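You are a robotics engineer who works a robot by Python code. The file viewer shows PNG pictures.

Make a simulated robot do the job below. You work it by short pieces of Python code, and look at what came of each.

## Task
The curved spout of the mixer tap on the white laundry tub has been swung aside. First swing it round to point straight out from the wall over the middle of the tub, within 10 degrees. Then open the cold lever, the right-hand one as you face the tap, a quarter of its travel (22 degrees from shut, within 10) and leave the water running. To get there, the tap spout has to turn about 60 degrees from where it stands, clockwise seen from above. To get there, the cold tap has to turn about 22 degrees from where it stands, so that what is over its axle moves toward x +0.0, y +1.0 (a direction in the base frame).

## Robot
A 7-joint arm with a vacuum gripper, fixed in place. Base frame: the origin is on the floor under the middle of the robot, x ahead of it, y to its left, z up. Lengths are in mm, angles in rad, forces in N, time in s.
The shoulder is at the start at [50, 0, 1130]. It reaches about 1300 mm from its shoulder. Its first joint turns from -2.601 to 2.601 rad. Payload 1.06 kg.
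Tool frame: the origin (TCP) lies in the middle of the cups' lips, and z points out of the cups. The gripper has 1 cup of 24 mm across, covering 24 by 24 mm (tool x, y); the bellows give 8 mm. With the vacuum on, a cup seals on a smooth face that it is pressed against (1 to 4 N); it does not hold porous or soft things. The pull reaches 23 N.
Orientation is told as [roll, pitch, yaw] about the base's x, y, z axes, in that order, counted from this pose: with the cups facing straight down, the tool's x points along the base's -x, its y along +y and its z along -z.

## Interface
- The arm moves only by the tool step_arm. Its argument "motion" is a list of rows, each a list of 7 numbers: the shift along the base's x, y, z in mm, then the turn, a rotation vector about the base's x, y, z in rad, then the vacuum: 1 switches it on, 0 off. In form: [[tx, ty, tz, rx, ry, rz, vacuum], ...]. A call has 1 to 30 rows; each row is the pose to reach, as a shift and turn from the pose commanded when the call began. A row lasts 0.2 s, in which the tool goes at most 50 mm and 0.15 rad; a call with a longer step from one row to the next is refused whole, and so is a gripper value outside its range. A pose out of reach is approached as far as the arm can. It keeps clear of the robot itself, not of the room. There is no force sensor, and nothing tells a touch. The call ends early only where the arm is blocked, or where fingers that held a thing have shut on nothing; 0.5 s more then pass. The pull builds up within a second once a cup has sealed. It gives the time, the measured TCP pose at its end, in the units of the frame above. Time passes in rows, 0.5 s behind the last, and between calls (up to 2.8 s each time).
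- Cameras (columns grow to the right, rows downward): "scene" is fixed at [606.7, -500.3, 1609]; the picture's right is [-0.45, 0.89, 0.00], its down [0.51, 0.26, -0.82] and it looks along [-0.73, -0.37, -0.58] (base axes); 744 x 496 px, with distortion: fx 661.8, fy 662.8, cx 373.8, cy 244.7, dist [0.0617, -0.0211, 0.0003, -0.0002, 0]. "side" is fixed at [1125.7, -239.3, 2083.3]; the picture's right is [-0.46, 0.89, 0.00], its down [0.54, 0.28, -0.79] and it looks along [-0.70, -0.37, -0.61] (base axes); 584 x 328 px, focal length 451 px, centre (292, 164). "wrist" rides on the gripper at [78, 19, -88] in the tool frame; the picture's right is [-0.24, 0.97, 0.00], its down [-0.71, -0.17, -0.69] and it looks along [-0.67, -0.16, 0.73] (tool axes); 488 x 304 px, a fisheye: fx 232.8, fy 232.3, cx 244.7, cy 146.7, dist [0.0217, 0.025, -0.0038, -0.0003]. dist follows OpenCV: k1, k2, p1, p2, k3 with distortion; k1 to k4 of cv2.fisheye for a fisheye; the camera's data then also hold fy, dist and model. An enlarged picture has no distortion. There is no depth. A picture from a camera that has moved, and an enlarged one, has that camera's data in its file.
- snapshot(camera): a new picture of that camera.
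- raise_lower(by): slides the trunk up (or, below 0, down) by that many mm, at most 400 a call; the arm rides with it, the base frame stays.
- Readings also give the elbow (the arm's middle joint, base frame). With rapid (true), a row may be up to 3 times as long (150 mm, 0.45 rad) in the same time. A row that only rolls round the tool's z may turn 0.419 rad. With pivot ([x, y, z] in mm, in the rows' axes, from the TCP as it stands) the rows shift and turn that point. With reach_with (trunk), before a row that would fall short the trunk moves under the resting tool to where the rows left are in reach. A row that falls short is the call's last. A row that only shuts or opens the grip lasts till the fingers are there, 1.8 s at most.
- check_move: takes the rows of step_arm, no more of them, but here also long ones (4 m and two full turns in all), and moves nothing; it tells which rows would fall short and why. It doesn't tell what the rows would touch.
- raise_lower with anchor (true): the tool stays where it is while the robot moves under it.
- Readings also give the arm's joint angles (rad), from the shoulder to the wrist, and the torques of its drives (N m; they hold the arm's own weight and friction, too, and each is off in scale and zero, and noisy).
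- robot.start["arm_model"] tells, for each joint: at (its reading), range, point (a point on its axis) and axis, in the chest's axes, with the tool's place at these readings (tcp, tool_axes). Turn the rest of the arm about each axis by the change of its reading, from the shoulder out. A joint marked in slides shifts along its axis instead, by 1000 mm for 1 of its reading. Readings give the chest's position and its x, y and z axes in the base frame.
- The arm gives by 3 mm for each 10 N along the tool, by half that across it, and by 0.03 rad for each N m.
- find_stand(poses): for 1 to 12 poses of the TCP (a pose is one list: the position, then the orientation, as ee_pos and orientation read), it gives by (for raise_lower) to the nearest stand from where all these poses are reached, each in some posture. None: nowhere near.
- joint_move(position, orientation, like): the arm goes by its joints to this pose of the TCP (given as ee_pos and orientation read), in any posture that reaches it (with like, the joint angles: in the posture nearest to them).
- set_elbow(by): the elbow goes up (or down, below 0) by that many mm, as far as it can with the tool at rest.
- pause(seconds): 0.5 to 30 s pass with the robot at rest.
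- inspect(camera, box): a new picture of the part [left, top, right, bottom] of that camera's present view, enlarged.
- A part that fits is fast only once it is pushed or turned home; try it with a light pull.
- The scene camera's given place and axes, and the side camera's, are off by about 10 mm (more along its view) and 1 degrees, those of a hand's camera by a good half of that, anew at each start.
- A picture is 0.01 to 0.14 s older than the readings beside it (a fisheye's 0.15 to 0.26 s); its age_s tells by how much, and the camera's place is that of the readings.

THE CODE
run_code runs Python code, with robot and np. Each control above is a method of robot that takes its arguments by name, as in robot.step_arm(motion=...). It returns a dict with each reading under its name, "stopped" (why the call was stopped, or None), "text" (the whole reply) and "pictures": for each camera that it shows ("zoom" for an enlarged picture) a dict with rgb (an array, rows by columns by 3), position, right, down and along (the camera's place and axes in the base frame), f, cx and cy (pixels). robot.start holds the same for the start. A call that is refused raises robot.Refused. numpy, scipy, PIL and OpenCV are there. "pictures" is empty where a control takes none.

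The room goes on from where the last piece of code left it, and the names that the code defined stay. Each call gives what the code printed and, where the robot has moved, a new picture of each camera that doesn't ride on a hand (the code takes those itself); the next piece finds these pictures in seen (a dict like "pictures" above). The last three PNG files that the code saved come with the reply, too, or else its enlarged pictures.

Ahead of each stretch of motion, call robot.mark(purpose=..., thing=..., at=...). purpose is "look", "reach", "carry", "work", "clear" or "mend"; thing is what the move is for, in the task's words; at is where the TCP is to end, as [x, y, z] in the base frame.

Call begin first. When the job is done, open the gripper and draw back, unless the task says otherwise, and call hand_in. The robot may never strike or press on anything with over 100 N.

Request:
begin()

```text
The code runs in /workdir/runs/start0.
clock: 0.0
ee_pos: [-44.0, -939.8, 1202.7]
orientation: [0.0, -0.001, 0.0]
joint angles: [1.67, 1.847, 0.271, 0.23, 0.0, -1.847, -1.67]
joint torques: [-0.73, 25.97, 7.38, 3.46, -0.16, 0.31, 0.35]
elbow: [-35.6, -841.5, 1368.3]
trunk travel left (down, up): [-625.0, 85.0]
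chest position: [-0.3, -0.5, 1129.3]
chest axes: [[1.0, -0.0002, 0.0001], [0.0002, 1.0, 0.0001], [-0.0001, -0.0001, 1.0]]
at 0 s; pictures: scene, side
```

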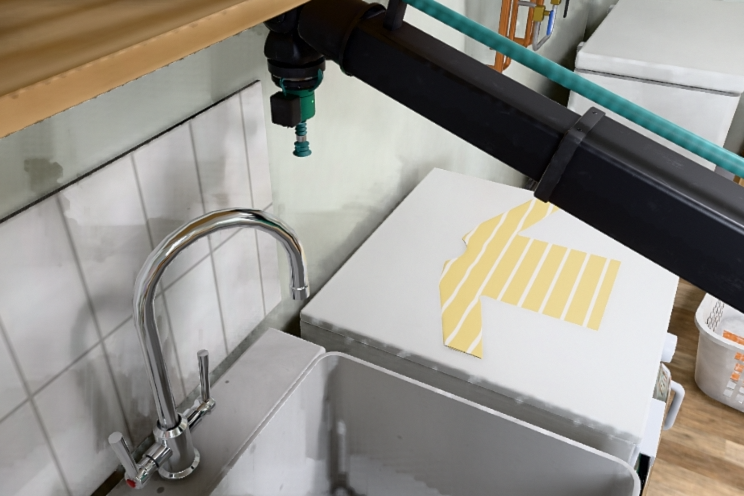

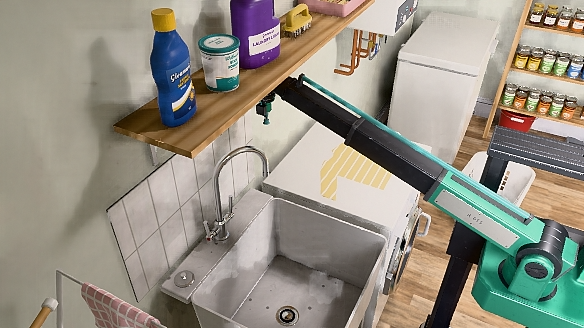

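```python
import json
print({k:v for k,v in robot.start.items() if k not in ('pictures',)})
for k,p in robot.start['pictures'].items():
    print(k,{a:b for a,b in p.items() if a!='rgb'})
from PIL import Image
def save(p,n): Image.fromarray(np.asarray(p['rgb']).astype('uint8')).save(n)
z1=robot.inspect(camera='scene',box=[80,180,380,496])['pictures']['zoom']; save(z1,'z1.png')
z2=robot.inspect(camera='side',box=[180,135,300,255])['pictures']['zoom']; save(z2,'z2.png')
w0=robot.snapshot(camera='wrist')['pictures']['wrist']; save(w0,'w0.png')
for p in (z1,z2,w0): print(p['rgb'].shape,{a:b for a,b in p.items() if a!='rgb'})
```

```text
{'stopped': None, 'text': 'clock: 0.0\nee_pos: [-44.0, -939.8, 1202.7]\norientation: [0.0, -0.001, 0.0]\njoint angles: [1.67, 1.847, 0.271, 0.23, 0.0, -1.847, -1.67]\njoint torques: [-0.73, 25.97, 7.38, 3.46, -0.16, 0.31, 0.35]\nelbow: [-35.6, -841.5, 1368.3]\ntrunk travel left (down, up): [-625.0, 85.0]\nchest position: [-0.3, -0.5, 1129.3]\nchest axes: [[1.0, -0.0002, 0.0001], [0.0002, 1.0, 0.0001], [-0.0001, -0.0001, 1.0]]', 'clock': 0.0, 'ee_pos': [-44.0, -939.8, 1202.7], 'orientation': [0.0, -0.001, 0.0], 'joint angles': [1.67, 1.847, 0.271, 0.23, 0.0, -1.847, -1.67], 'joint torques': [-0.73, 25.97, 7.38, 3.46, -0.16, 0.31, 0.35], 'elbow': [-35.6, -841.5, 1368.3], 'trunk travel left (down, up)': [-625.0, 85.0], 'chest position': [-0.3, -0.5, 1129.3], 'chest axes': [[1.0, -0.0002, 0.0001], [0.0002, 1.0, 0.0001], [-0.0001, -0.0001, 1.0]], 'arm_model': {'at': [1.67063, 1.84656, 0.26983, 0.23003, 0.0, -1.84656, -1.67045], 'range': [[-2.56563, 2.56563], [0.66323, 2.40855], [0.0, 0.31416], [0.0, 0.31416], [-2.86234, 2.86234], [-2.00713, 2.00713], [-3.00197, 3.00197]], 'point': [[50.1, 0.1, -129.9], [50.1, 0.1, 0.1], [-10.3, -602.9, 171.7], [-34.3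, -842.3, 239.8], [-34.3, -842.3, 239.8], [-43.9, -938.0, 267.1], [-43.9, -938.0, 202.1]], 'axis': [[-0.0001, -0.0001, -1.0], [-0.995, 0.0997, 0.0001], [-0.0959, -0.9574, 0.2725], [-0.0959, -0.9574, 0.2725], [-0.0959, -0.9574, 0.2725], [-0.995, 0.0997, 0.0001], [-0.0001, -0.0002, -1.0]], 'slides': [False, False, True, True, False, False, False], 'tcp': [-43.9, -938.0, 74.1], 'tool_axes': [[-1.0, 0.0002, 0.0001], [0.0002, 1.0, -0.0002], [-0.0001, -0.0002, -1.0]]}}
scene {'position': array([ 606.7, -500.3, 1609. ]), 'right': array([-0.4541,  0.8909,  0.    ]), 'down': array([ 0.5127,  0.2613, -0.8178]), 'along': array([-0.7286, -0.3714, -0.5755]), 'f': 661.8, 'cx': 373.8, 'cy': 244.7, 'fy': 662.8, 'dist': array([ 0.0617, -0.0211,  0.0003, -0.0002,  0.    ]), 'model': 'radial', 'age_s': 0.1}
wrist {'position': array([-122.2, -917.8, 1289.8]), 'right': array([2.351e-01, 9.720e-01, 2.000e-04]), 'down': array([ 0.7081, -0.1714,  0.685 ]), 'along': array([ 0.6659, -0.1608, -0.7285]), 'f': 232.8, 'cx': 244.7, 'cy': 146.7, 'fy': 232.3, 'dist': array([ 0.0217,  0.025 , -0.0038, -0.0003]), 'model': 'fisheye', 'age_s': 0.229}
side {'position': array([1125.7, -239.3, 2083.3]), 'right': array([-0.4617,  0.887 ,  0.    ]), 'down': array([ 0.5398,  0.281 , -0.7935]), 'along': array([-0.7038, -0.3664, -0.6086]), 'f': 450.6, 'cx': 292.0, 'cy': 164.0, 'age_s': 0.087}
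(500, 744, 3) {'position': array([ 606.7, -500.3, 1609. ]), 'right': array([-0.4541,  0.8909,  0.    ]), 'down': array([ 0.5127,  0.2613, -0.8178]), 'along': array([-0.7286, -0.3714, -0.5755]), 'f': 1056.8, 'cx': 594.8, 'cy': 103.0, 'age_s': 0.1}
(328, 584, 3) {'position': array([1125.7, -239.3, 2083.3]), 'right': array([-0.4617,  0.887 ,  0.    ]), 'down': array([ 0.5398,  0.281 , -0.7935]), 'along': array([-0.7038, -0.3664, -0.6086]), 'f': 1231.6, 'cx': 434.1, 'cy': 79.3, 'age_s': 0.087}
(304, 488, 3) {'position': array([-122.2, -917.8, 1289.8]), 'right': array([2.351e-01, 9.720e-01, 2.000e-04]), 'down': array([ 0.7081, -0.1714,  0.685 ]), 'along': array([ 0.6659, -0.1608, -0.7285]), 'f': 232.8, 'cx': 244.7, 'cy': 146.7, 'fy': 232.3, 'dist': array([ 0.0217,  0.025 , -0.0038, -0.0003]), 'model': 'fisheye', 'age_s': 0.229}
at 0 s; pictures: z1.png, z2.png, w0.png
```

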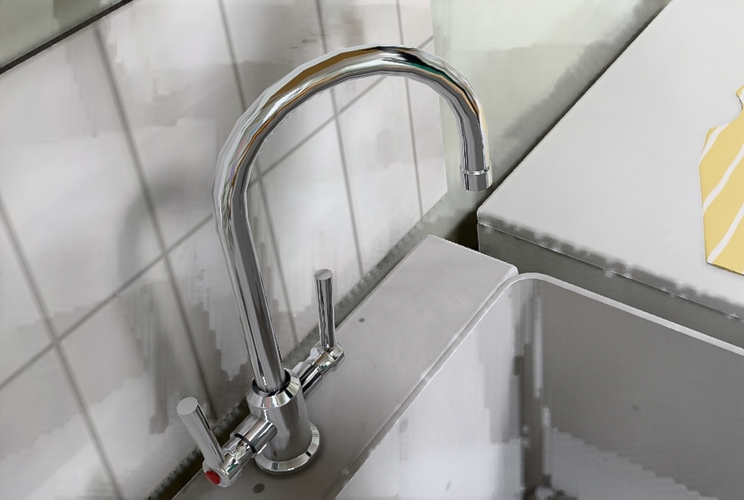

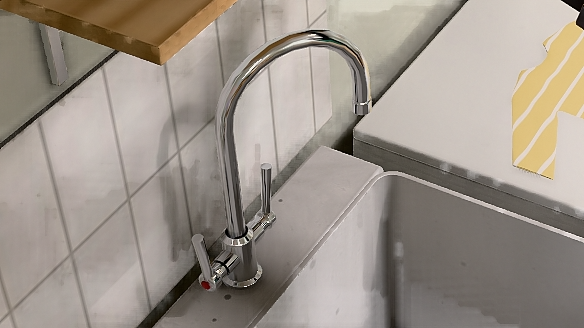

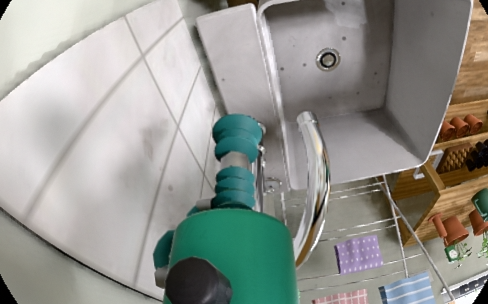

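```python
z3=robot.inspect(camera='wrist',box=[220,90,380,250])['pictures']['zoom']; save(z3,'z3.png')
z4=robot.inspect(camera='scene',box=[90,335,250,495])['pictures']['zoom']; save(z4,'z4.png')
z5=robot.inspect(camera='scene',box=[190,120,350,320])['pictures']['zoom']; save(z5,'z5.png')
for p in (z3,z4,z5): print(p['rgb'].shape,{a:b for a,b in p.items() if a!='rgb'})
```

```text
(488, 488, 3) {'position': array([-122.2, -917.8, 1289.8]), 'right': array([2.351e-01, 9.720e-01, 2.000e-04]), 'down': array([ 0.7081, -0.1714,  0.685 ]), 'along': array([ 0.6659, -0.1608, -0.7285]), 'f': 602.0, 'cx': 68.7, 'cy': 167.3, 'age_s': 0.229}
(500, 744, 3) {'position': array([ 606.7, -500.3, 1609. ]), 'right': array([-0.4541,  0.8909,  0.    ]), 'down': array([ 0.5127,  0.2613, -0.8178]), 'along': array([-0.7286, -0.3714, -0.5755]), 'f': 2093.1, 'cx': 1009.2, 'cy': -282.0, 'age_s': 0.1}
(500, 744, 3) {'position': array([ 606.7, -500.3, 1609. ]), 'right': array([-0.4541,  0.8909,  0.    ]), 'down': array([ 0.5127,  0.2613, -0.8178]), 'along': array([-0.7286, -0.3714, -0.5755]), 'f': 1661.3, 'cx': 631.3, 'cy': 311.7, 'age_s': 0.1}
at 0 s; pictures: z3.png, z4.png, z5.png
```

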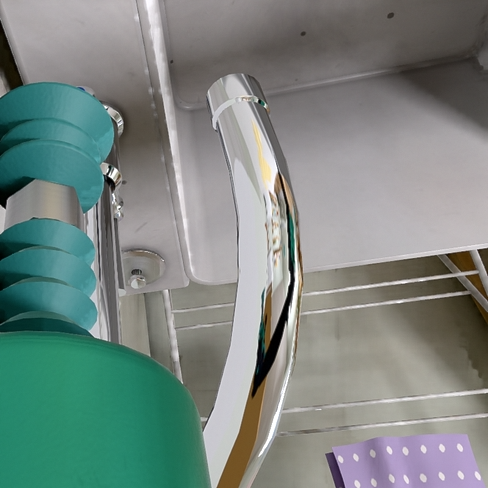

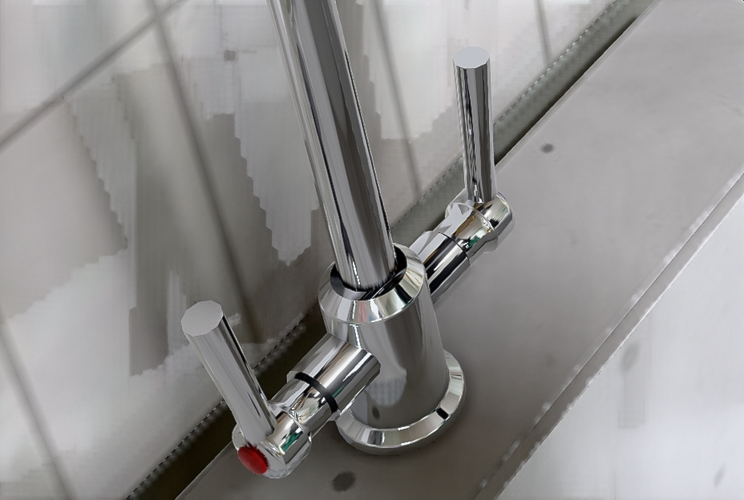

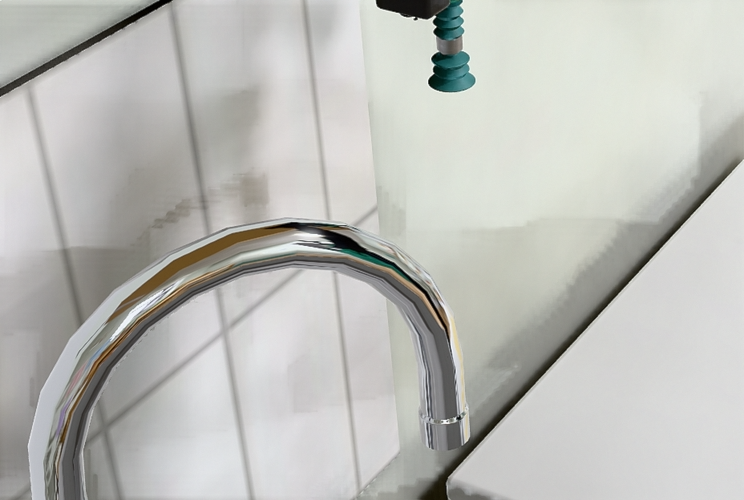

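```python
import cv2
def ray(p,u,v):
    if p.get('model')=='fisheye':
        K=np.array([[p['f'],0,p['cx']],[0,p['fy'],p['cy']],[0,0,1.]])
        x,y=cv2.fisheye.undistortPoints(np.array([[[u,v]]],float),K,np.array(p['dist'],float))[0,0]
    elif p.get('model')=='radial':
        K=np.array([[p['f'],0,p['cx']],[0,p['fy'],p['cy']],[0,0,1.]])
        x,y=cv2.undistortPoints(np.array([[[u,v]]],float),K,np.array(p['dist'],float))[0,0]
    else: x=(u-p['cx'])/p['f']; y=(v-p['cy'])/p['f']
    d=x*np.array(p['right'])+y*np.array(p['down'])+np.array(p['along'])
    return np.array(p['position'],float), d/np.linalg.norm(d)
def proj(p,X):
    X=np.atleast_2d(np.array(X,float))-p['position']
    c=np.stack([X@p['right'],X@p['down'],X@p['along']],1)
    if p.get('model')=='fisheye':
        K=np.array([[p['f'],0,p['cx']],[0,p['fy'],p['cy']],[0,0,1.]])
        return cv2.fisheye.projectPoints(c[None],np.zeros(3),np.zeros(3),K,np.array(p['dist'],float))[0][0]
    if p.get('model')=='radial':
        K=np.array([[p['f'],0,p['cx']],[0,p['fy'],p['cy']],[0,0,1.]])
        return cv2.projectPoints(c,np.zeros(3),np.zeros(3),K,np.array(p['dist'],float))[0][:,0]
    return np.stack([p['cx']+p['f']*c[:,0]/c[:,2],p['cy']+p['f']*c[:,1]/c[:,2]],1)
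def tri(*obs):
    A=np.zeros((3,3));b=np.zeros(3);R=[ray(*o) for o in obs]
    for o,d in R:
        M=np.eye(3)-np.outer(d,d);A+=M;b+=M@o
    X=np.linalg.solve(A,b)
    return X.round(1),[round(np.linalg.norm(np.cross(X-o,d)),1) for o,d in R]
def hit(p,u,v,ax,val):
    o,d=ray(p,u,v); return (o+d*(val-o[ax])/d[ax]).round(1)
tcp=np.array(robot.start['ee_pos'])
print('tcp in z5',proj(z5,tcp),'z3',proj(z3,tcp), 'side',proj(robot.start['pictures']['side'],tcp))
print('ring',tri((z5,445,416),(z3,239,112)),tri((z5,445,416),(z2,362,102)),tri((z3,239,112),(z2,362,102)))
print('cold top',tri((z4,471,57),(z2,266,166)))
print('hot top',tri((z4,202,318),(z2,198,239)))
print('red',tri((z4,252,459),(z2,205,285)))
z6=robot.inspect(camera='side',box=[235,70,315,135])['pictures']['zoom']; save(z6,'z6.png'); print(proj(z6,tcp))
z7=robot.inspect(camera='scene',box=[220,0,400,170])['pictures']['zoom']; save(z7,'z7.png'); print(proj(z7,tcp))
z8=robot.inspect(camera='wrist',box=[180,0,420,140])['pictures']['zoom']; save(z8,'z8.png')
```

```text
tcp in z5 [[448.09832053  90.13808609]] z3 [[ 53.44767    164.67445139]] side [[269.33016304 127.89010229]]
ring (array([  58.4, -884.5, 1076.9]), [np.float64(1.9), np.float64(1.9)]) (array([ -106. , -1002.4,   924.6]), [np.float64(5.9), np.float64(5.9)]) (array([  55.6, -892. , 1084.8]), [np.float64(9.0), np.float64(9.0)])
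cold top (array([  118. , -1018.3,   963.9]), [np.float64(8.0), np.float64(8.0)])
hot top (array([  289.1, -1002.8,   984.6]), [np.float64(7.3), np.float64(7.3)])
red (array([ 293. , -998. ,  907.4]), [np.float64(8.4), np.float64(8.4)])
[[263.40939128 292.09166793]]
[[343.75458645 458.60788   ]]
at 0 s; pictures: z6.png, z7.png, z8.png
```

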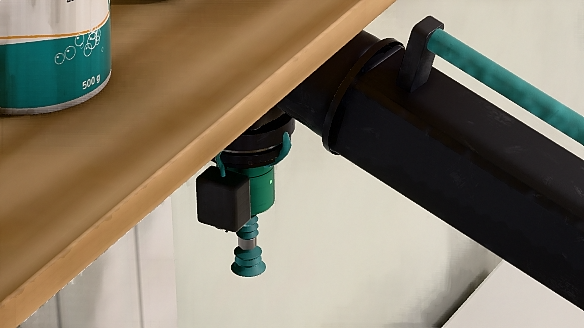

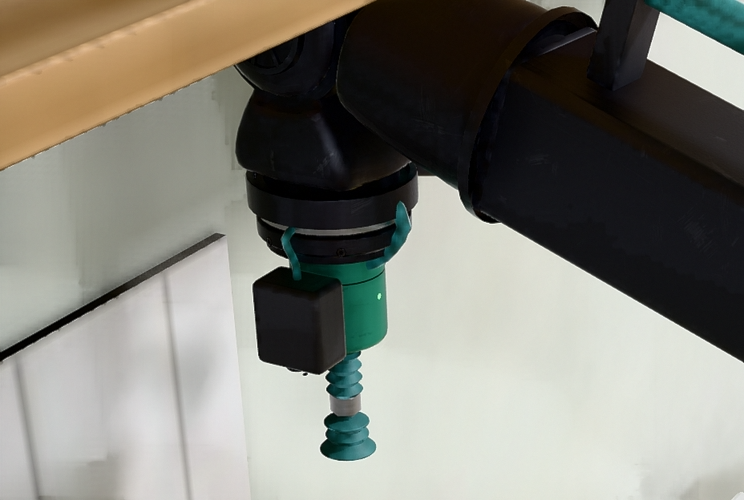

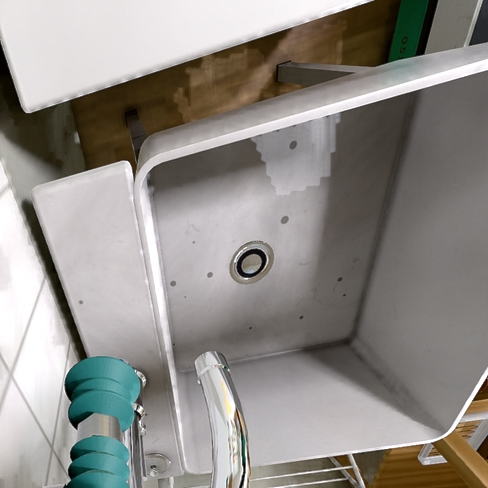

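```python
a1=robot.inspect(camera='scene',box=[190,280,360,400])['pictures']['zoom']; save(a1,'a1.png')
a2=robot.inspect(camera='side',box=[195,170,305,250])['pictures']['zoom']; save(a2,'a2.png')
a3=robot.inspect(camera='side',box=[150,220,370,328])['pictures']['zoom']; save(a3,'a3.png')
```

```text
at 0 s; pictures: a1.png, a2.png, a3.png
```

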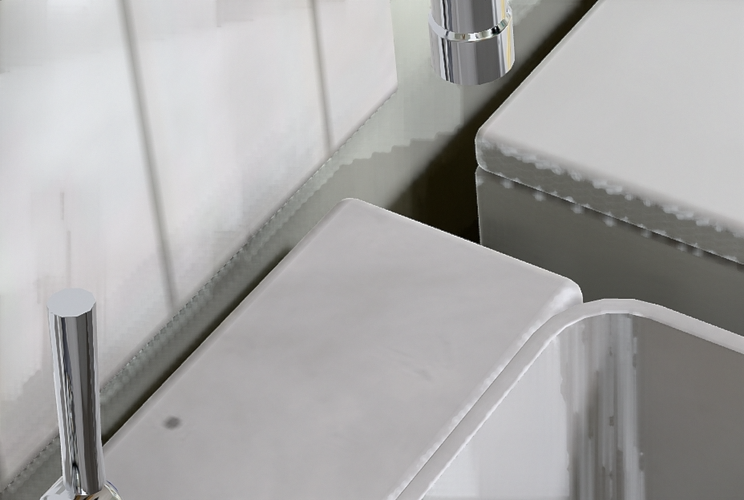

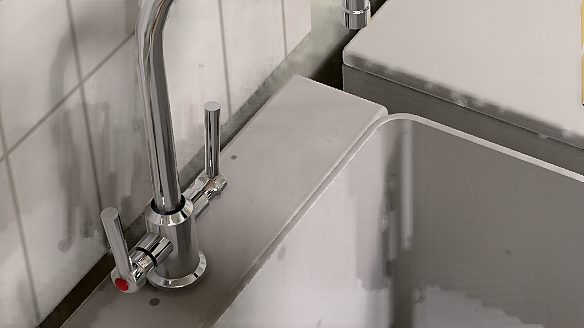

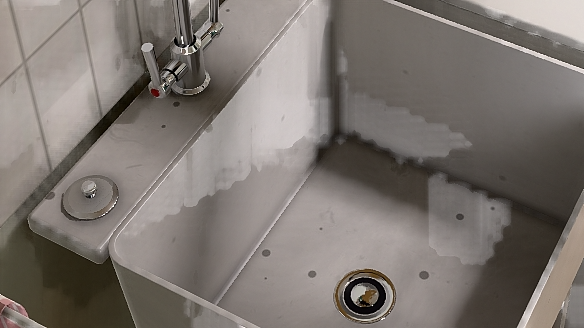

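```python
from scipy.optimize import least_squares
from scipy.spatial.transform import Rotation as Rot
OBS={
'ring':[('s',a1,471,23),('d',a2,356,8),('w',z3,239,112)],
'spot':[('s',a1,172,423),('d',a2,234,157),('w',z8,81,302)],
'spot2':[('s',z4,343,482),('d',a2,154,302)],
'c1':[('s',a1,348,199),('d',a2,296,75),('w',z8,34,190)],
'c2':[('s',a1,578,285),('d',a2,386,108),('w',z8,129,162)],
'wc':[('s',a1,479,135),('d',a2,345,52),('w',z8,23,107)],
'b1':[('d',a3,460,216),('w',z8,293,145)],
'b2':[('d',a3,424,275),('w',z8,285,220)],
'b3':[('d',a3,312,274),('w',z8,210,275)],
'b4':[('d',a3,266,253),('w',z8,173,283)],
'drain':[('d',a3,365,296),('w',z8,252,262)],
'plug':[('d',a3,89,186),('w',z3,137,282)],
'cold':[('s',a1,72,302),('d',a2,212,105.5)],
'hot':[('s',z4,202,318),('d',a2,109,213)],
'red':[('s',z4,252,459),('d',a2,121.5,284.5)],
'neck':[('s',z4,367,268),('d',a2,168,204)],
'tcp':[('s',z7,348,447),('d',z6,248,267)],
}
def adj(p,c):
    q=dict(p); R=Rot.from_rotvec(c[3:]).as_matrix()
    q['position']=np.array(p['position'])+c[:3]
    for k in ('right','down','along'): q[k]=R@np.array(p[k])
    return q
names=list(OBS)
X0=np.array([tri(*[(o[1],o[2],o[3]) for o in OBS[n]])[0] for n in names])
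def res(x):
    C={'s':x[0:6],'d':x[6:12],'w':x[12:18]};P=dict(zip(names,x[18:].reshape(-1,3)))
    r=[]
    for k,s in (('s',1),('d',1),('w',.55)):
        r+=list(C[k][:3]/(10*s))+list(C[k][3:]/(0.015*s))
    for n in names:
        for k,p,u,v in OBS[n]:
            r+=list((proj(adj(p,C[k]),P[n])[0]-[u,v])/(p['f']*({'s':0.0012,'d':0.0012,'w':0.003}[k])))
    r+=list((P['tcp']-tcp)/1.)
    r+=[(P['spot'][2]-P['spot2'][2]),(P['c1'][2]-P['c2'][2])/1.5,(P['c1'][2]-P['spot'][2]+1)/2,(P['hot'][2]-P['cold'][2]),(P['hot'][1]-P['cold'][1])/4,(P['red'][1]-P['neck'][1])/3,(P['neck'][0]-(P['hot'][0]+P['cold'][0])/2)/2]
    return np.array(r)
s=least_squares(res,np.r_[np.zeros(18),X0.ravel()],x_scale=np.r_[np.tile([1,1,1,.001,.001,.001],3),np.ones(X0.size)])
print(s.cost,s.x[:18].reshape(3,6).round(3))
C={'s':s.x[0:6],'d':s.x[6:12],'w':s.x[12:18]};P=dict(zip(names,s.x[18:].reshape(-1,3)))
cov=np.linalg.inv(s.jac.T@s.jac);sd=np.sqrt(np.diag(cov))[18:].reshape(-1,3)
for n,e in zip(names,sd): print(n,P[n].round(1),e.round(1))
print(np.round(s.fun,1))
```

```text
6.2123563913762165 [[ 4.927e+00 -3.209e+00 -2.152e+00  1.000e-02  4.000e-03  1.000e-03]
 [ 8.100e-02  4.192e+00 -3.265e+00  1.100e-02 -3.000e-03 -0.000e+00]
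 [ 2.585e+00 -2.995e+00 -1.687e+00 -2.000e-03 -1.000e-03 -1.000e-03]]
ring [  61.2 -886.1 1073.8] [4.1 3.1 3.8]
spot [   82.  -1015.4   853.9] [4.5 4.4 5.8]
spot2 [ 268.5 -976.5  853.9] [4.1 4.8 5.8]
c1 [  -51.8 -1028.    851. ] [5.1 4.4 5.8]
c2 [ -52.4 -922.3  850.5] [5.1 3.8 5.7]
wc [ -119.2 -1012.4   838.8] [5.6 4.4 6.4]
b1 [  36.4 -643.8  544.1] [6.4 4.9 9.3]
b2 [ 157.  -646.8  544. ] [6.  5.1 9.3]
b3 [ 233.  -794.2  544.3] [5.7 5.5 9.5]
b4 [ 232.8 -874.   542.9] [5.6 5.7 9.5]
drain [ 227.1 -707.2  541.8] [5.8 5.4 9.5]
plug [ 447.3 -979.2  879. ] [4.6 5.3 6.7]
cold [ 149.8 -982.7  988.8] [7.5 6.9 8.7]
hot [ 300.9 -983.4  988.9] [6.1 7.1 8.7]
red [ 299.  -983.8  902.6] [6.2 7.1 9.9]
neck [ 225.2 -983.9  935.4] [6.7 7.  9.2]
tcp [ -44.1 -939.7 1202.8] [1. 1. 1.]
[ 0.5 -0.3 -0.2  0.7  0.3  0.1  0.   0.4 -0.3  0.7 -0.2 -0.   0.5 -0.5
 -0.3 -0.3 -0.1 -0.1 -0.1  0.1 -0.2 -0.4  0.2 -0.1 -0.4  0.2 -0.   0.5
  0.  -0.8 -0.1 -0.1  0.3  0.2  1.1 -0.3  0.1  0.1 -0.6  0.8  0.6 -0.3
  0.8  0.  -0.5  0.6 -0.8  0.1 -0.5 -0.5  0.6 -0.5 -0.5  0.1  0.3 -0.2
 -0.1  0.   0.1 -0.1 -0.1 -0.   0.1 -0.1 -0.  -0.   0.  -0.   0.4 -0.
 -0.3  0.2  0.1  0.  -0.1  0.1 -0.1 -0.1  0.2  0.1  0.  -0.2  0.1  0.5
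  0.   0.  -0.1 -0.   0.1  0.4 -0.2 -0.7 -0.2  0.1  0.   0.1 -0.1  0.1
  0.1  0.   0.3 -1.   0.1 -0.2  0.  -0. ]
at 0 s; pictures: none, as the robot has not moved
```

```python
S=lambda p:adj(p,C['s']); D=lambda p:adj(p,C['d']); W=lambda p:adj(p,C['w'])
sc0=robot.start['pictures']['scene']; sd0=robot.start['pictures']['side']
ax=np.array([225.2,-983.9,0]); e=(P['ring']-ax); e[2]=0; Rr=np.linalg.norm(e); e/=Rr; n=np.array([e[1],-e[0],0])
def hitp(p,u,v,X,n):
    o,d=ray(p,u,v); return o+d*((X-o)@n)/(d@n)
print(Rr,e)
for uv in [(448,441),(445,416),(443,360),(430,310),(395,270),(350,248),(300,242),(250,247),(200,266),(150,298),(100,350),(65,415),(55,480)]:
    X=hitp(S(z5),*uv,ax,n); print(uv,round((X-ax)@e,1),round(X[2],1))
print('base',hit(S(z4),400,398,2,857))
print('tile cross',tri((S(sc0),211,251),(W(w0),178,127)), tri((S(sc0),163,291),(W(w0),178,127)), tri((S(sc0),254,219),(W(w0),178,127)))
print('tile top',tri((S(sc0),240,92),(W(w0),126,16)),tri((S(sc0),190,120),(W(w0),126,16)))
# gripper profile
nn=np.array([.83,.56,0]); rt=np.array([-.56,.83,0])
for name,uv in dict(lipL=(320,447),lipR=(376,447),b1L=(323,432),b1R=(371,432),b2L=(325,420),b2R=(369,420),mL=(331,402),mR=(361,402),uL=(326,388),uR=(363,388),gR=(387,330),gR2=(385,270),flL=(246,190),flR=(417,190),wrL=(236,150),jL=(237,68),boxL=(253,285),boxL2=(259,358)).items():
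    X=hitp(S(z7),*uv,tcp,nn)-tcp; print(name,round(X@rt,1),round(X[2],1))
im=Image.fromarray(w0['rgb']).resize((1464,912),Image.LANCZOS); im.save('w0b.png')
b1=robot.inspect(camera='scene',box=[0,60,330,400])['pictures']['zoom']; save(b1,'b1.png')
```

```text
190.98328893627868 [-0.8588008   0.51230966  0.        ]
(448, 441) 192.4 1055.2
(445, 416) 191.7 1072.0
(443, 360) 192.7 1107.5
(430, 310) 187.6 1139.9
(395, 270) 171.1 1169.0
(350, 248) 149.8 1188.6
(300, 242) 126.4 1199.7
(250, 247) 103.3 1204.7
(200, 266) 80.0 1202.7
(150, 298) 56.2 1194.2
(100, 350) 31.0 1175.8
(65, 415) 10.6 1148.2
(55, 480) 0.1 1115.5
base [ 227.4 -980.9  857. ]
tile cross (array([   36.8, -1047.9,  1058.1]), [np.float64(0.2), np.float64(0.2)]) (array([   85.3, -1093.5,   996.1]), [np.float64(10.5), np.float64(10.5)]) (array([   -3.4, -1008.3,  1108.3]), [np.float64(10.5), np.float64(10.5)])
tile top (array([  -94.7, -1009.6,  1228.8]), [np.float64(54.6), np.float64(54.6)]) (array([  -78.5, -1061.1,  1175.1]), [np.float64(78.5), np.float64(78.5)])
lipL -12.0 0.8
lipR 12.7 -0.5
b1L -10.3 8.1
b1R 10.8 7.0
b2L -9.0 13.8
b2R 10.2 12.9
mL -5.9 22.4
mR 7.1 21.7
uL -7.7 29.1
uR 8.3 28.4
gR 19.8 54.9
gR2 20.0 82.0
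flL -35.0 118.4
flR 34.5 116.0
wrL -37.6 134.9
jL -34.5 167.5
boxL -35.4 77.5
boxL2 -35.4 44.4
at 0 s; pictures: w0b.png, b1.png
```

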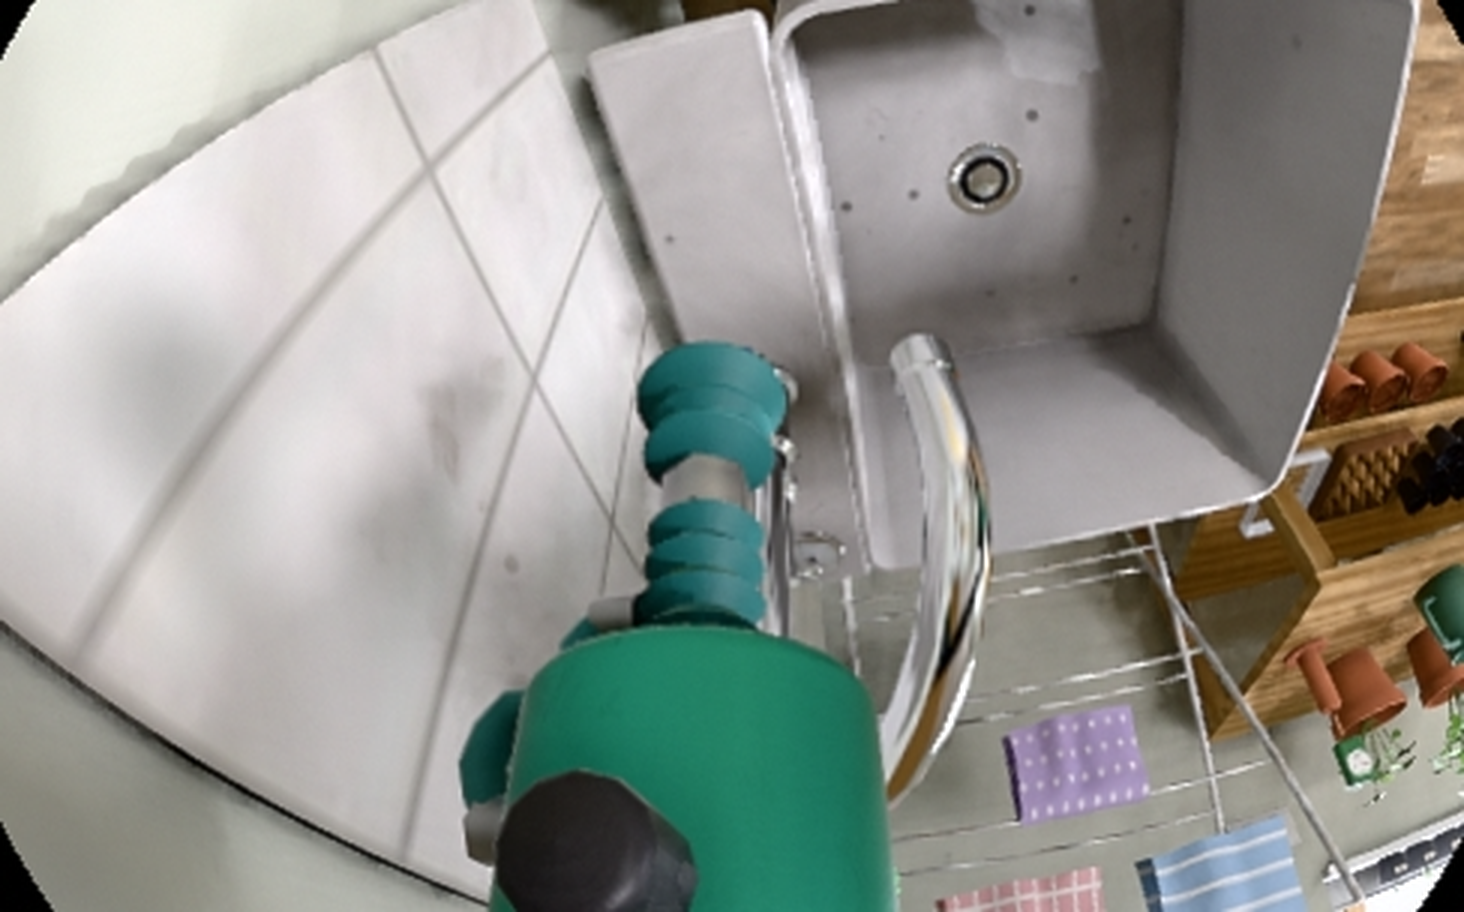

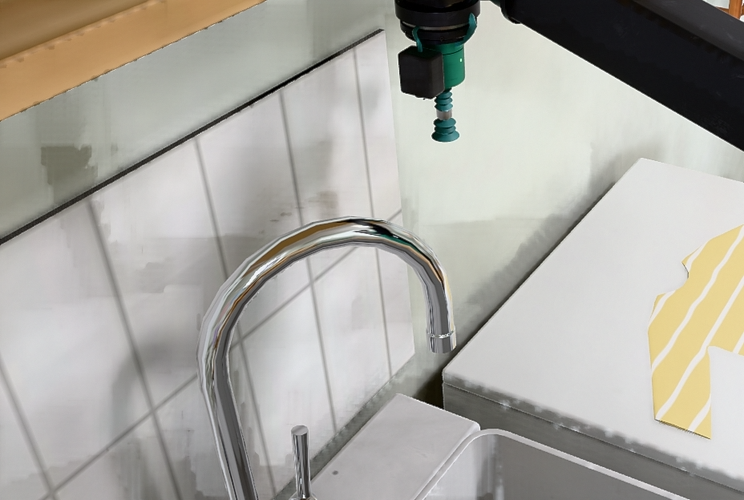

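```python
A=hit(S(b1),382,33,1,-1047); print('tile corner',A); B=hit(S(b1),0,246,2,A[2]); print(B,np.degrees(np.arctan2(B[1]-A[1],B[0]-A[0])))
print('ledge',hit(D(a3),29,218,2,852),hit(D(a3),101,249,2,852),P['c1'],P['c2'])
sh=hit(D(sd0),114,126,1,-1053); print('shelf back corner',sh,'front',hit(D(sd0),191,153,2,sh[2]),hit(D(sd0),372,0,2,sh[2]))
print('scene shelf edge',hit(S(sc0),0,96,2,sh[2]),hit(S(sc0),230,7,2,sh[2]))
def sp(phi,r,off,z):
    e=np.array([-np.sin(phi),np.cos(phi),0]); n=np.array([e[1],-e[0],0]); X=ax+r*e+off*n; X[2]=z; return X
ease=lambda N:(1-np.cos(np.pi*np.arange(1,N+1)/N))/2
cmd=tcp.copy()
pre=sp(np.radians(59.2),150,-42,1172); print(pre)
rows=[list(p-cmd)+[0,0,0,0] for p in [pre]+[sp(np.radians(a),150,-23,1172) for a in (59,45,30,15,0)]]
print(robot.check_move(motion=rows)['text'])
```

```text
tile corner [ -108.2 -1047.   1255.3]
[  305.9 -1051.5  1255.3] -0.6226053112926111
ledge [  505.7 -1030.7   852. ] [ 500.4 -924.3  852. ] [  -51.81648614 -1028.01983442   850.95097679] [ -52.39685949 -922.34726284  850.52752759]
shelf back corner [  496.4 -1053.   1465.7] front [ 497.  -816.6 1465.7] [-720.8 -814.  1465.7]
scene shelf edge [ 404.3 -826.1 1465.7] [ 213.1 -823.8 1465.7]
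[  74.85021514 -943.16988594 1172.        ]
every row is in reach
at 0 s; pictures: scene, side
```

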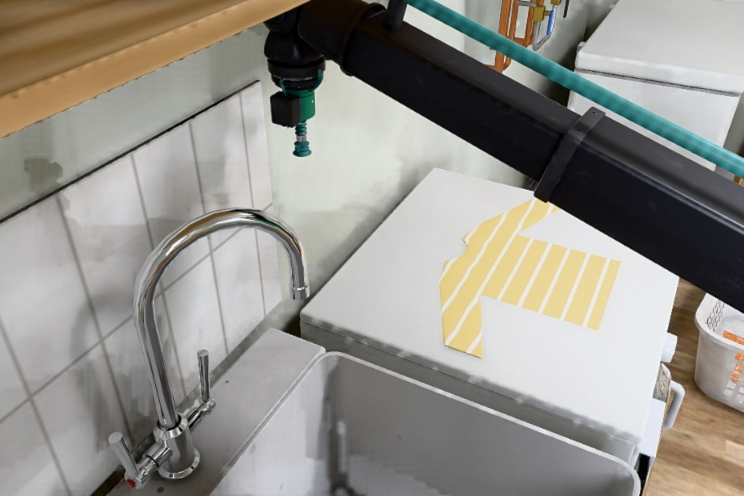

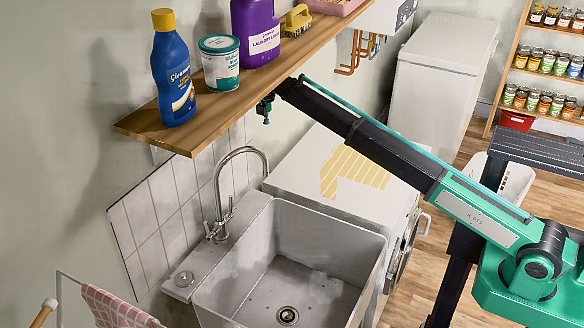

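```python
cmdR=Rot.identity()
def go(ps,Rs=None):
    global cmd,cmdR
    if Rs is None: Rs=[cmdR]*len(ps)
    rows=[[float(v) for v in list(np.array(p)-cmd)+list((R*cmdR.inv()).as_rotvec())]+[0] for p,R in zip(ps,Rs)]
    r=robot.step_arm(motion=rows)
    cmd=np.array(ps[-1],float); cmdR=Rs[-1]
    print(r['text']); return r
robot.mark(purpose='reach',thing='tap spout',at=[float(v) for v in pre])
r=go([cmd+(pre-cmd)*t for t in ease(6)])
w1=robot.snapshot(camera='wrist')['pictures']['wrist']
Image.fromarray(w1['rgb']).resize((1464,912),Image.LANCZOS).save('w1.png')
c1=robot.inspect(camera='wrist',box=[170,20,330,140])['pictures']['zoom']; save(c1,'c1.png')
c2=robot.inspect(camera='scene',box=[150,130,350,310])['pictures']['zoom']; save(c2,'c2.png')
tcp1=np.array(r['ee_pos'])
print(proj(S(c2),tcp1),proj(W(c1),[P['cold'],P['spot'],P['ring']]))
```

```text
clock: 1.9
ee_pos: [73.7, -942.1, 1171.1]
orientation: [0.0, -0.001, 0.0]
joint angles: [1.545, 1.815, 0.265, 0.227, 0.0, -1.815, -1.545]
joint torques: [-0.92, 25.43, 6.61, 3.04, -0.11, 0.37, 0.43]
elbow: [71.4, -843.8, 1342.7]
joints allow a turn about the tool's z of: [4.538, -1.396]
trunk travel left (down, up): [-625.0, 85.0]
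chest position: [-0.4, -0.5, 1129.3]
chest axes: [[1.0, 0.0, 0.0001], [0.0, 1.0, 0.0001], [-0.0001, -0.0001, 1.0]]
[[369.77970074 236.0040391 ]] [[189.79914942 313.59772175]
 [114.71027668 105.99939564]
 [426.0884615  128.85337632]]
at 2 s; pictures: scene, side, w1.png, c1.png, c2.png
```

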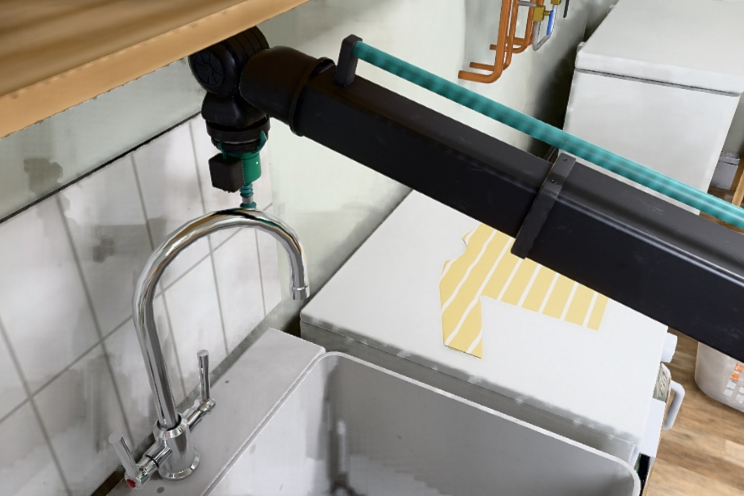

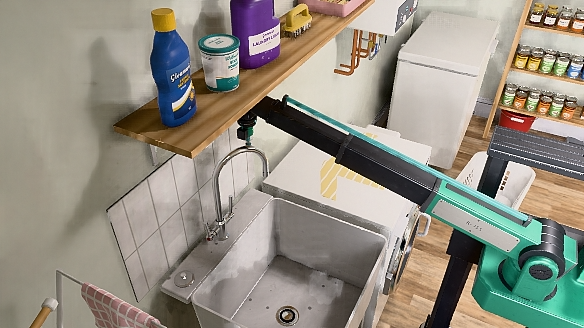

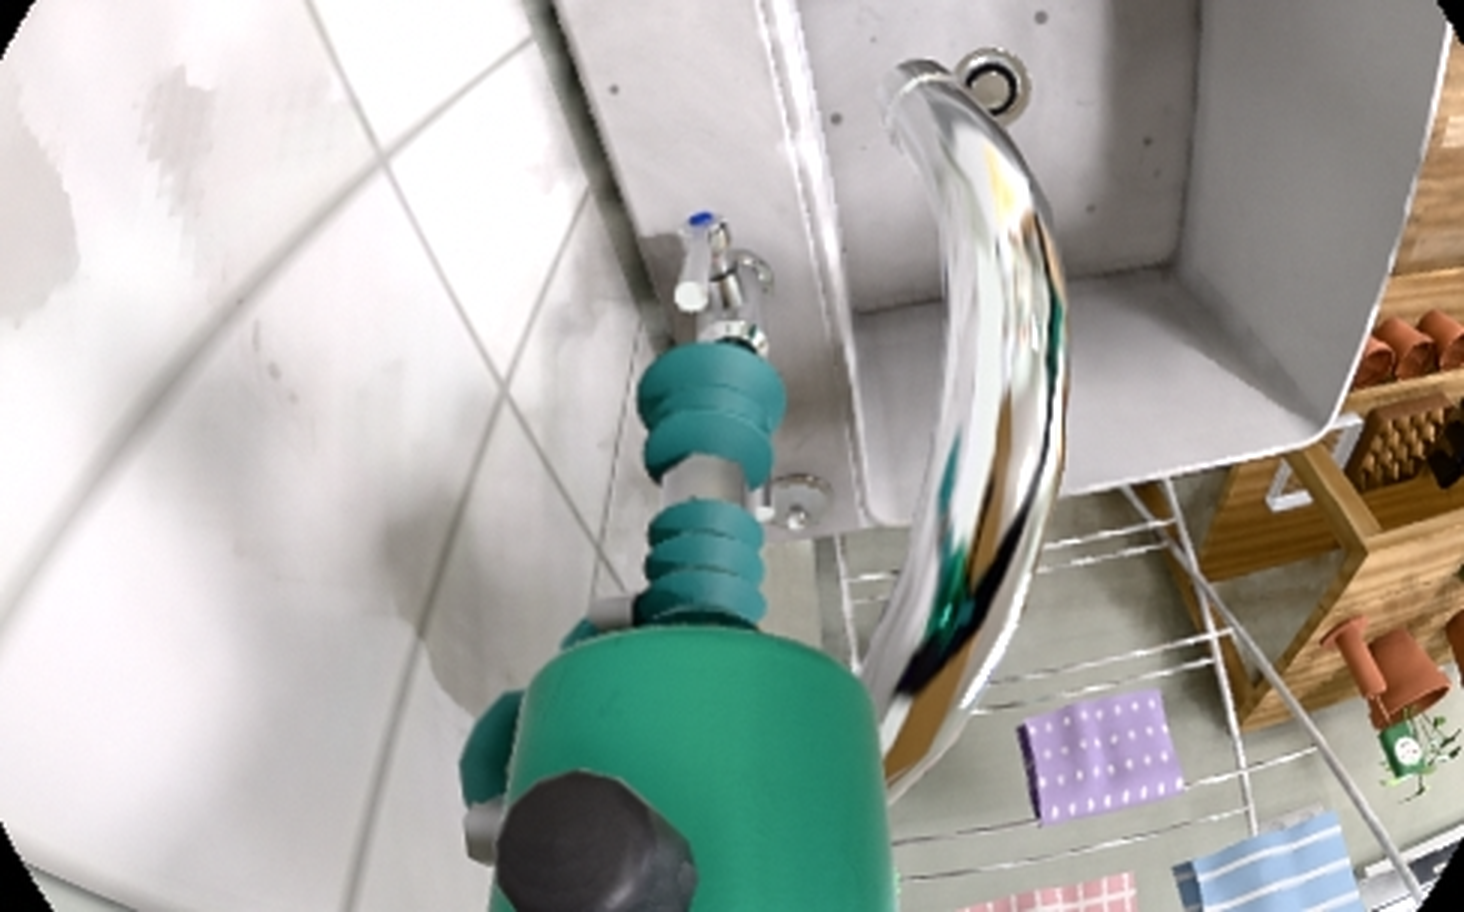

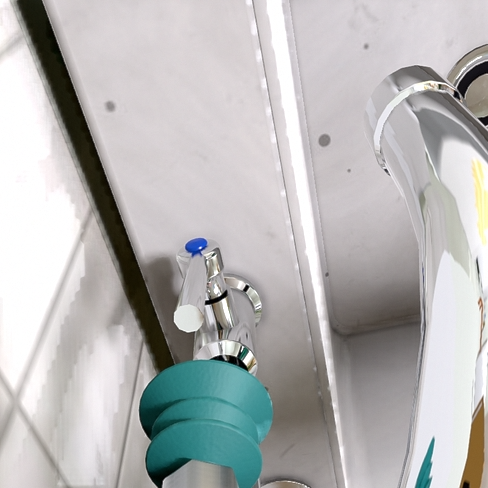

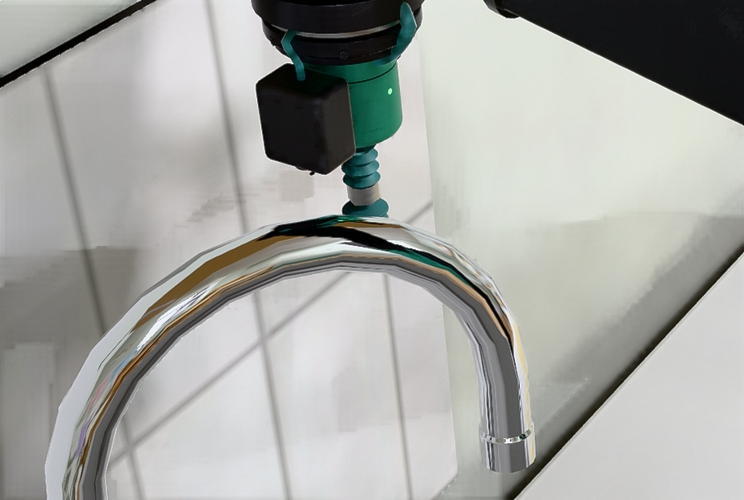

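```python
OBS['cold'].append(('w',c1,188,318)); OBS['spot'].append(('w',c1,110,106)); OBS['ring'].append(('w',c1,420,128)); OBS['b4'].append(('w',c1,324,140))
OBS['drain'].append(('w',w1,(992-1)/3,(86-1)/3)); OBS['plug'].append(('w',w1,(797-1)/3,(520-1)/3))
s=least_squares(res,s.x,x_scale=np.r_[np.tile([1,1,1,.001,.001,.001],3),np.ones(X0.size)])
C={'s':s.x[0:6],'d':s.x[6:12],'w':s.x[12:18]};P=dict(zip(names,s.x[18:].reshape(-1,3)))
cov=np.linalg.inv(s.jac.T@s.jac);sd=np.sqrt(np.diag(cov))[18:].reshape(-1,3)
print(s.cost,s.x[:18].reshape(3,6).round(3))
for n_,e_ in zip(names,sd): print(n_,P[n_].round(1),e_.round(1))
print('blue',hit(W(c1),196,245,0,P['cold'][0]-8))
for hw in (12,14,16):
    print(hw,hit(S(c2),326,174,1,tcp1[1]+hw)-tcp1,hit(S(c2),264,159,1,tcp1[1]-hw)-tcp1,hit(S(c2),320,95,1,tcp1[1]+hw)-tcp1)
ax=P['neck']*[1,1,0]; e=(P['ring']-ax); e[2]=0; Rr=np.linalg.norm(e); e/=Rr; n=np.array([e[1],-e[0],0]); print(Rr,np.degrees(np.arctan2(-e[0],e[1])))
for uv in [(430,310),(395,270),(350,248),(300,242),(250,247)]:
    X=hitp(S(z5),*uv,ax,n); print(uv,round((X-ax)@e,1),round(X[2],1))
print('tile',tri((W(w0),178,127),(W(w1),(385-1)/3,(159-1)/3),(S(sc0),211,251)),tri((W(w1),(503-1)/3,(389-1)/3),(S(sc0),163,291)))
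```

```text
10.167384536430722 [[ 6.588e+00 -6.724e+00 -2.525e+00  7.000e-03  3.000e-03 -5.000e-03]
 [ 7.310e-01  8.990e-01 -3.969e+00  7.000e-03 -5.000e-03 -5.000e-03]
 [ 3.336e+00 -1.510e+00 -3.162e+00 -7.000e-03  1.000e-03 -8.000e-03]]
ring [  60.9 -887.6 1073.2] [3.9 2.9 3.5]
spot [   80.7 -1018.2   853.3] [4.3 3.9 5.2]
spot2 [ 267.6 -980.3  853.3] [3.9 4.1 5.3]
c1 [  -52.7 -1029.2   850.5] [4.7 4.  5.1]
c2 [ -52.6 -923.5  850.1] [4.7 3.5 5. ]
wc [ -119.9 -1013.    838.5] [5.1 4.  5.6]
b1 [  37.8 -647.3  542. ] [6.  4.5 8.2]
b2 [ 158.2 -651.1  541.6] [5.7 4.7 8.3]
b3 [ 233.1 -799.1  542.2] [5.3 4.9 8.5]
b4 [ 232.3 -879.4  540.7] [5.2 4.8 8.6]
drain [ 226.5 -712.2  538.1] [5.4 4.6 8.4]
plug [ 444.9 -985.3  876.7] [4.1 4.2 6. ]
cold [ 150.  -984.3  990.1] [3.8 3.3 4.3]
hot [ 300.8 -985.7  990.2] [3.7 3.8 4.4]
red [ 299.3 -986.   904.5] [4.5 4.9 7. ]
neck [ 225.3 -986.   936.5] [4.1 4.3 5.5]
tcp [ -44.2 -939.7 1202.9] [1. 1. 1.]
blue [ 142.  -980.8  928.6]
12 [38.5 12.  55.5] [ 46.3 -12.   60. ] [35.9 12.  89.9]
14 [40.9 14.  57.3] [ 44.1 -14.   58.3] [38.3 14.  91.5]
16 [43.2 16.  59. ] [ 41.9 -16.   56.6] [40.7 16.  93.2]
191.59752696285383 59.107720631757765
(430, 310) 188.4 1139.4
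(395, 270) 172.0 1168.6
(350, 248) 150.7 1188.3
(300, 242) 127.3 1199.5
(250, 247) 104.1 1204.7
tile (array([   35.3, -1048.5,  1057.8]), [np.float64(0.5), np.float64(0.8), np.float64(1.0)]) (array([  132.3, -1051.4,  1055.4]), [np.float64(0.1), np.float64(0.1)])
at 2 s; pictures: none, as the robot has not moved
```

```python
end=sp(0,150,-23,1172)
d0=cmd-ax; d1=end-ax
a0,a1_=np.arctan2(-d0[0],d0[1]),np.arctan2(-d1[0],d1[1]); r0,r1=np.hypot(*d0[:2]),np.hypot(*d1[:2])
ps=[sp(a0+(a1_-a0)*t,r0+(r1-r0)*min(1,t*6),0,1172) for t in ease(16)]
robot.mark(purpose='work',thing='tap spout',at=[float(v) for v in end])
r=go(ps); tcp2=np.array(r['ee_pos'])
w2=robot.snapshot(camera='wrist')['pictures']['wrist']
from PIL import ImageDraw
def spout(phi):
    pts=[sp(phi,0,0,z) for z in np.linspace(937,1109,6)]+[sp(phi,96-96*np.cos(t),0,1109+96*np.sin(t)) for t in np.linspace(0,np.pi,20)]+[sp(phi,192,0,1073),sp(phi,192,0,1055)]
    return np.array(pts)
def over(p,q,lines,name,k=1):
    im=Image.fromarray(p['rgb']).resize((p['rgb'].shape[1]*k,p['rgb'].shape[0]*k),Image.LANCZOS); dr=ImageDraw.Draw(im)
    for L,col in lines: dr.line([tuple((v+.5)*k-.5) for v in proj(q(p),L)],fill=col,width=1)
    im.save(name)
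L=[(spout(0),'red'),(spout(np.radians(10)),'blue'),(spout(np.radians(-10)),'blue')]
over(w2,W,L,'w2.png',2)
d1_=robot.snapshot(camera='scene')['pictures']['scene']; over(d1_,S,L,'d1.png',2)
d2_=robot.inspect(camera='side',box=[170,120,320,260])['pictures']['zoom']; over(d2_,D,L,'d2.png',2)
```

```text
clock: 5.2
ee_pos: [201.4, -835.4, 1172.2]
orientation: [0.0, -0.001, 0.0]
joint angles: [1.391, 1.843, 0.218, 0.182, 0.0, -1.843, -1.391]
joint torques: [-1.29, 22.51, 7.76, 3.75, -0.04, 0.38, 0.43]
elbow: [182.7, -739.8, 1341.2]
joints allow a turn about the tool's z of: [4.363, -1.571]
trunk travel left (down, up): [-625.0, 85.0]
chest position: [-0.3, -0.5, 1129.3]
chest axes: [[1.0, 0.0, 0.0001], [0.0, 1.0, 0.0001], [-0.0001, -0.0001, 1.0]]
at 5 s; pictures: scene, side, w2.png, d1.png, d2.png
```

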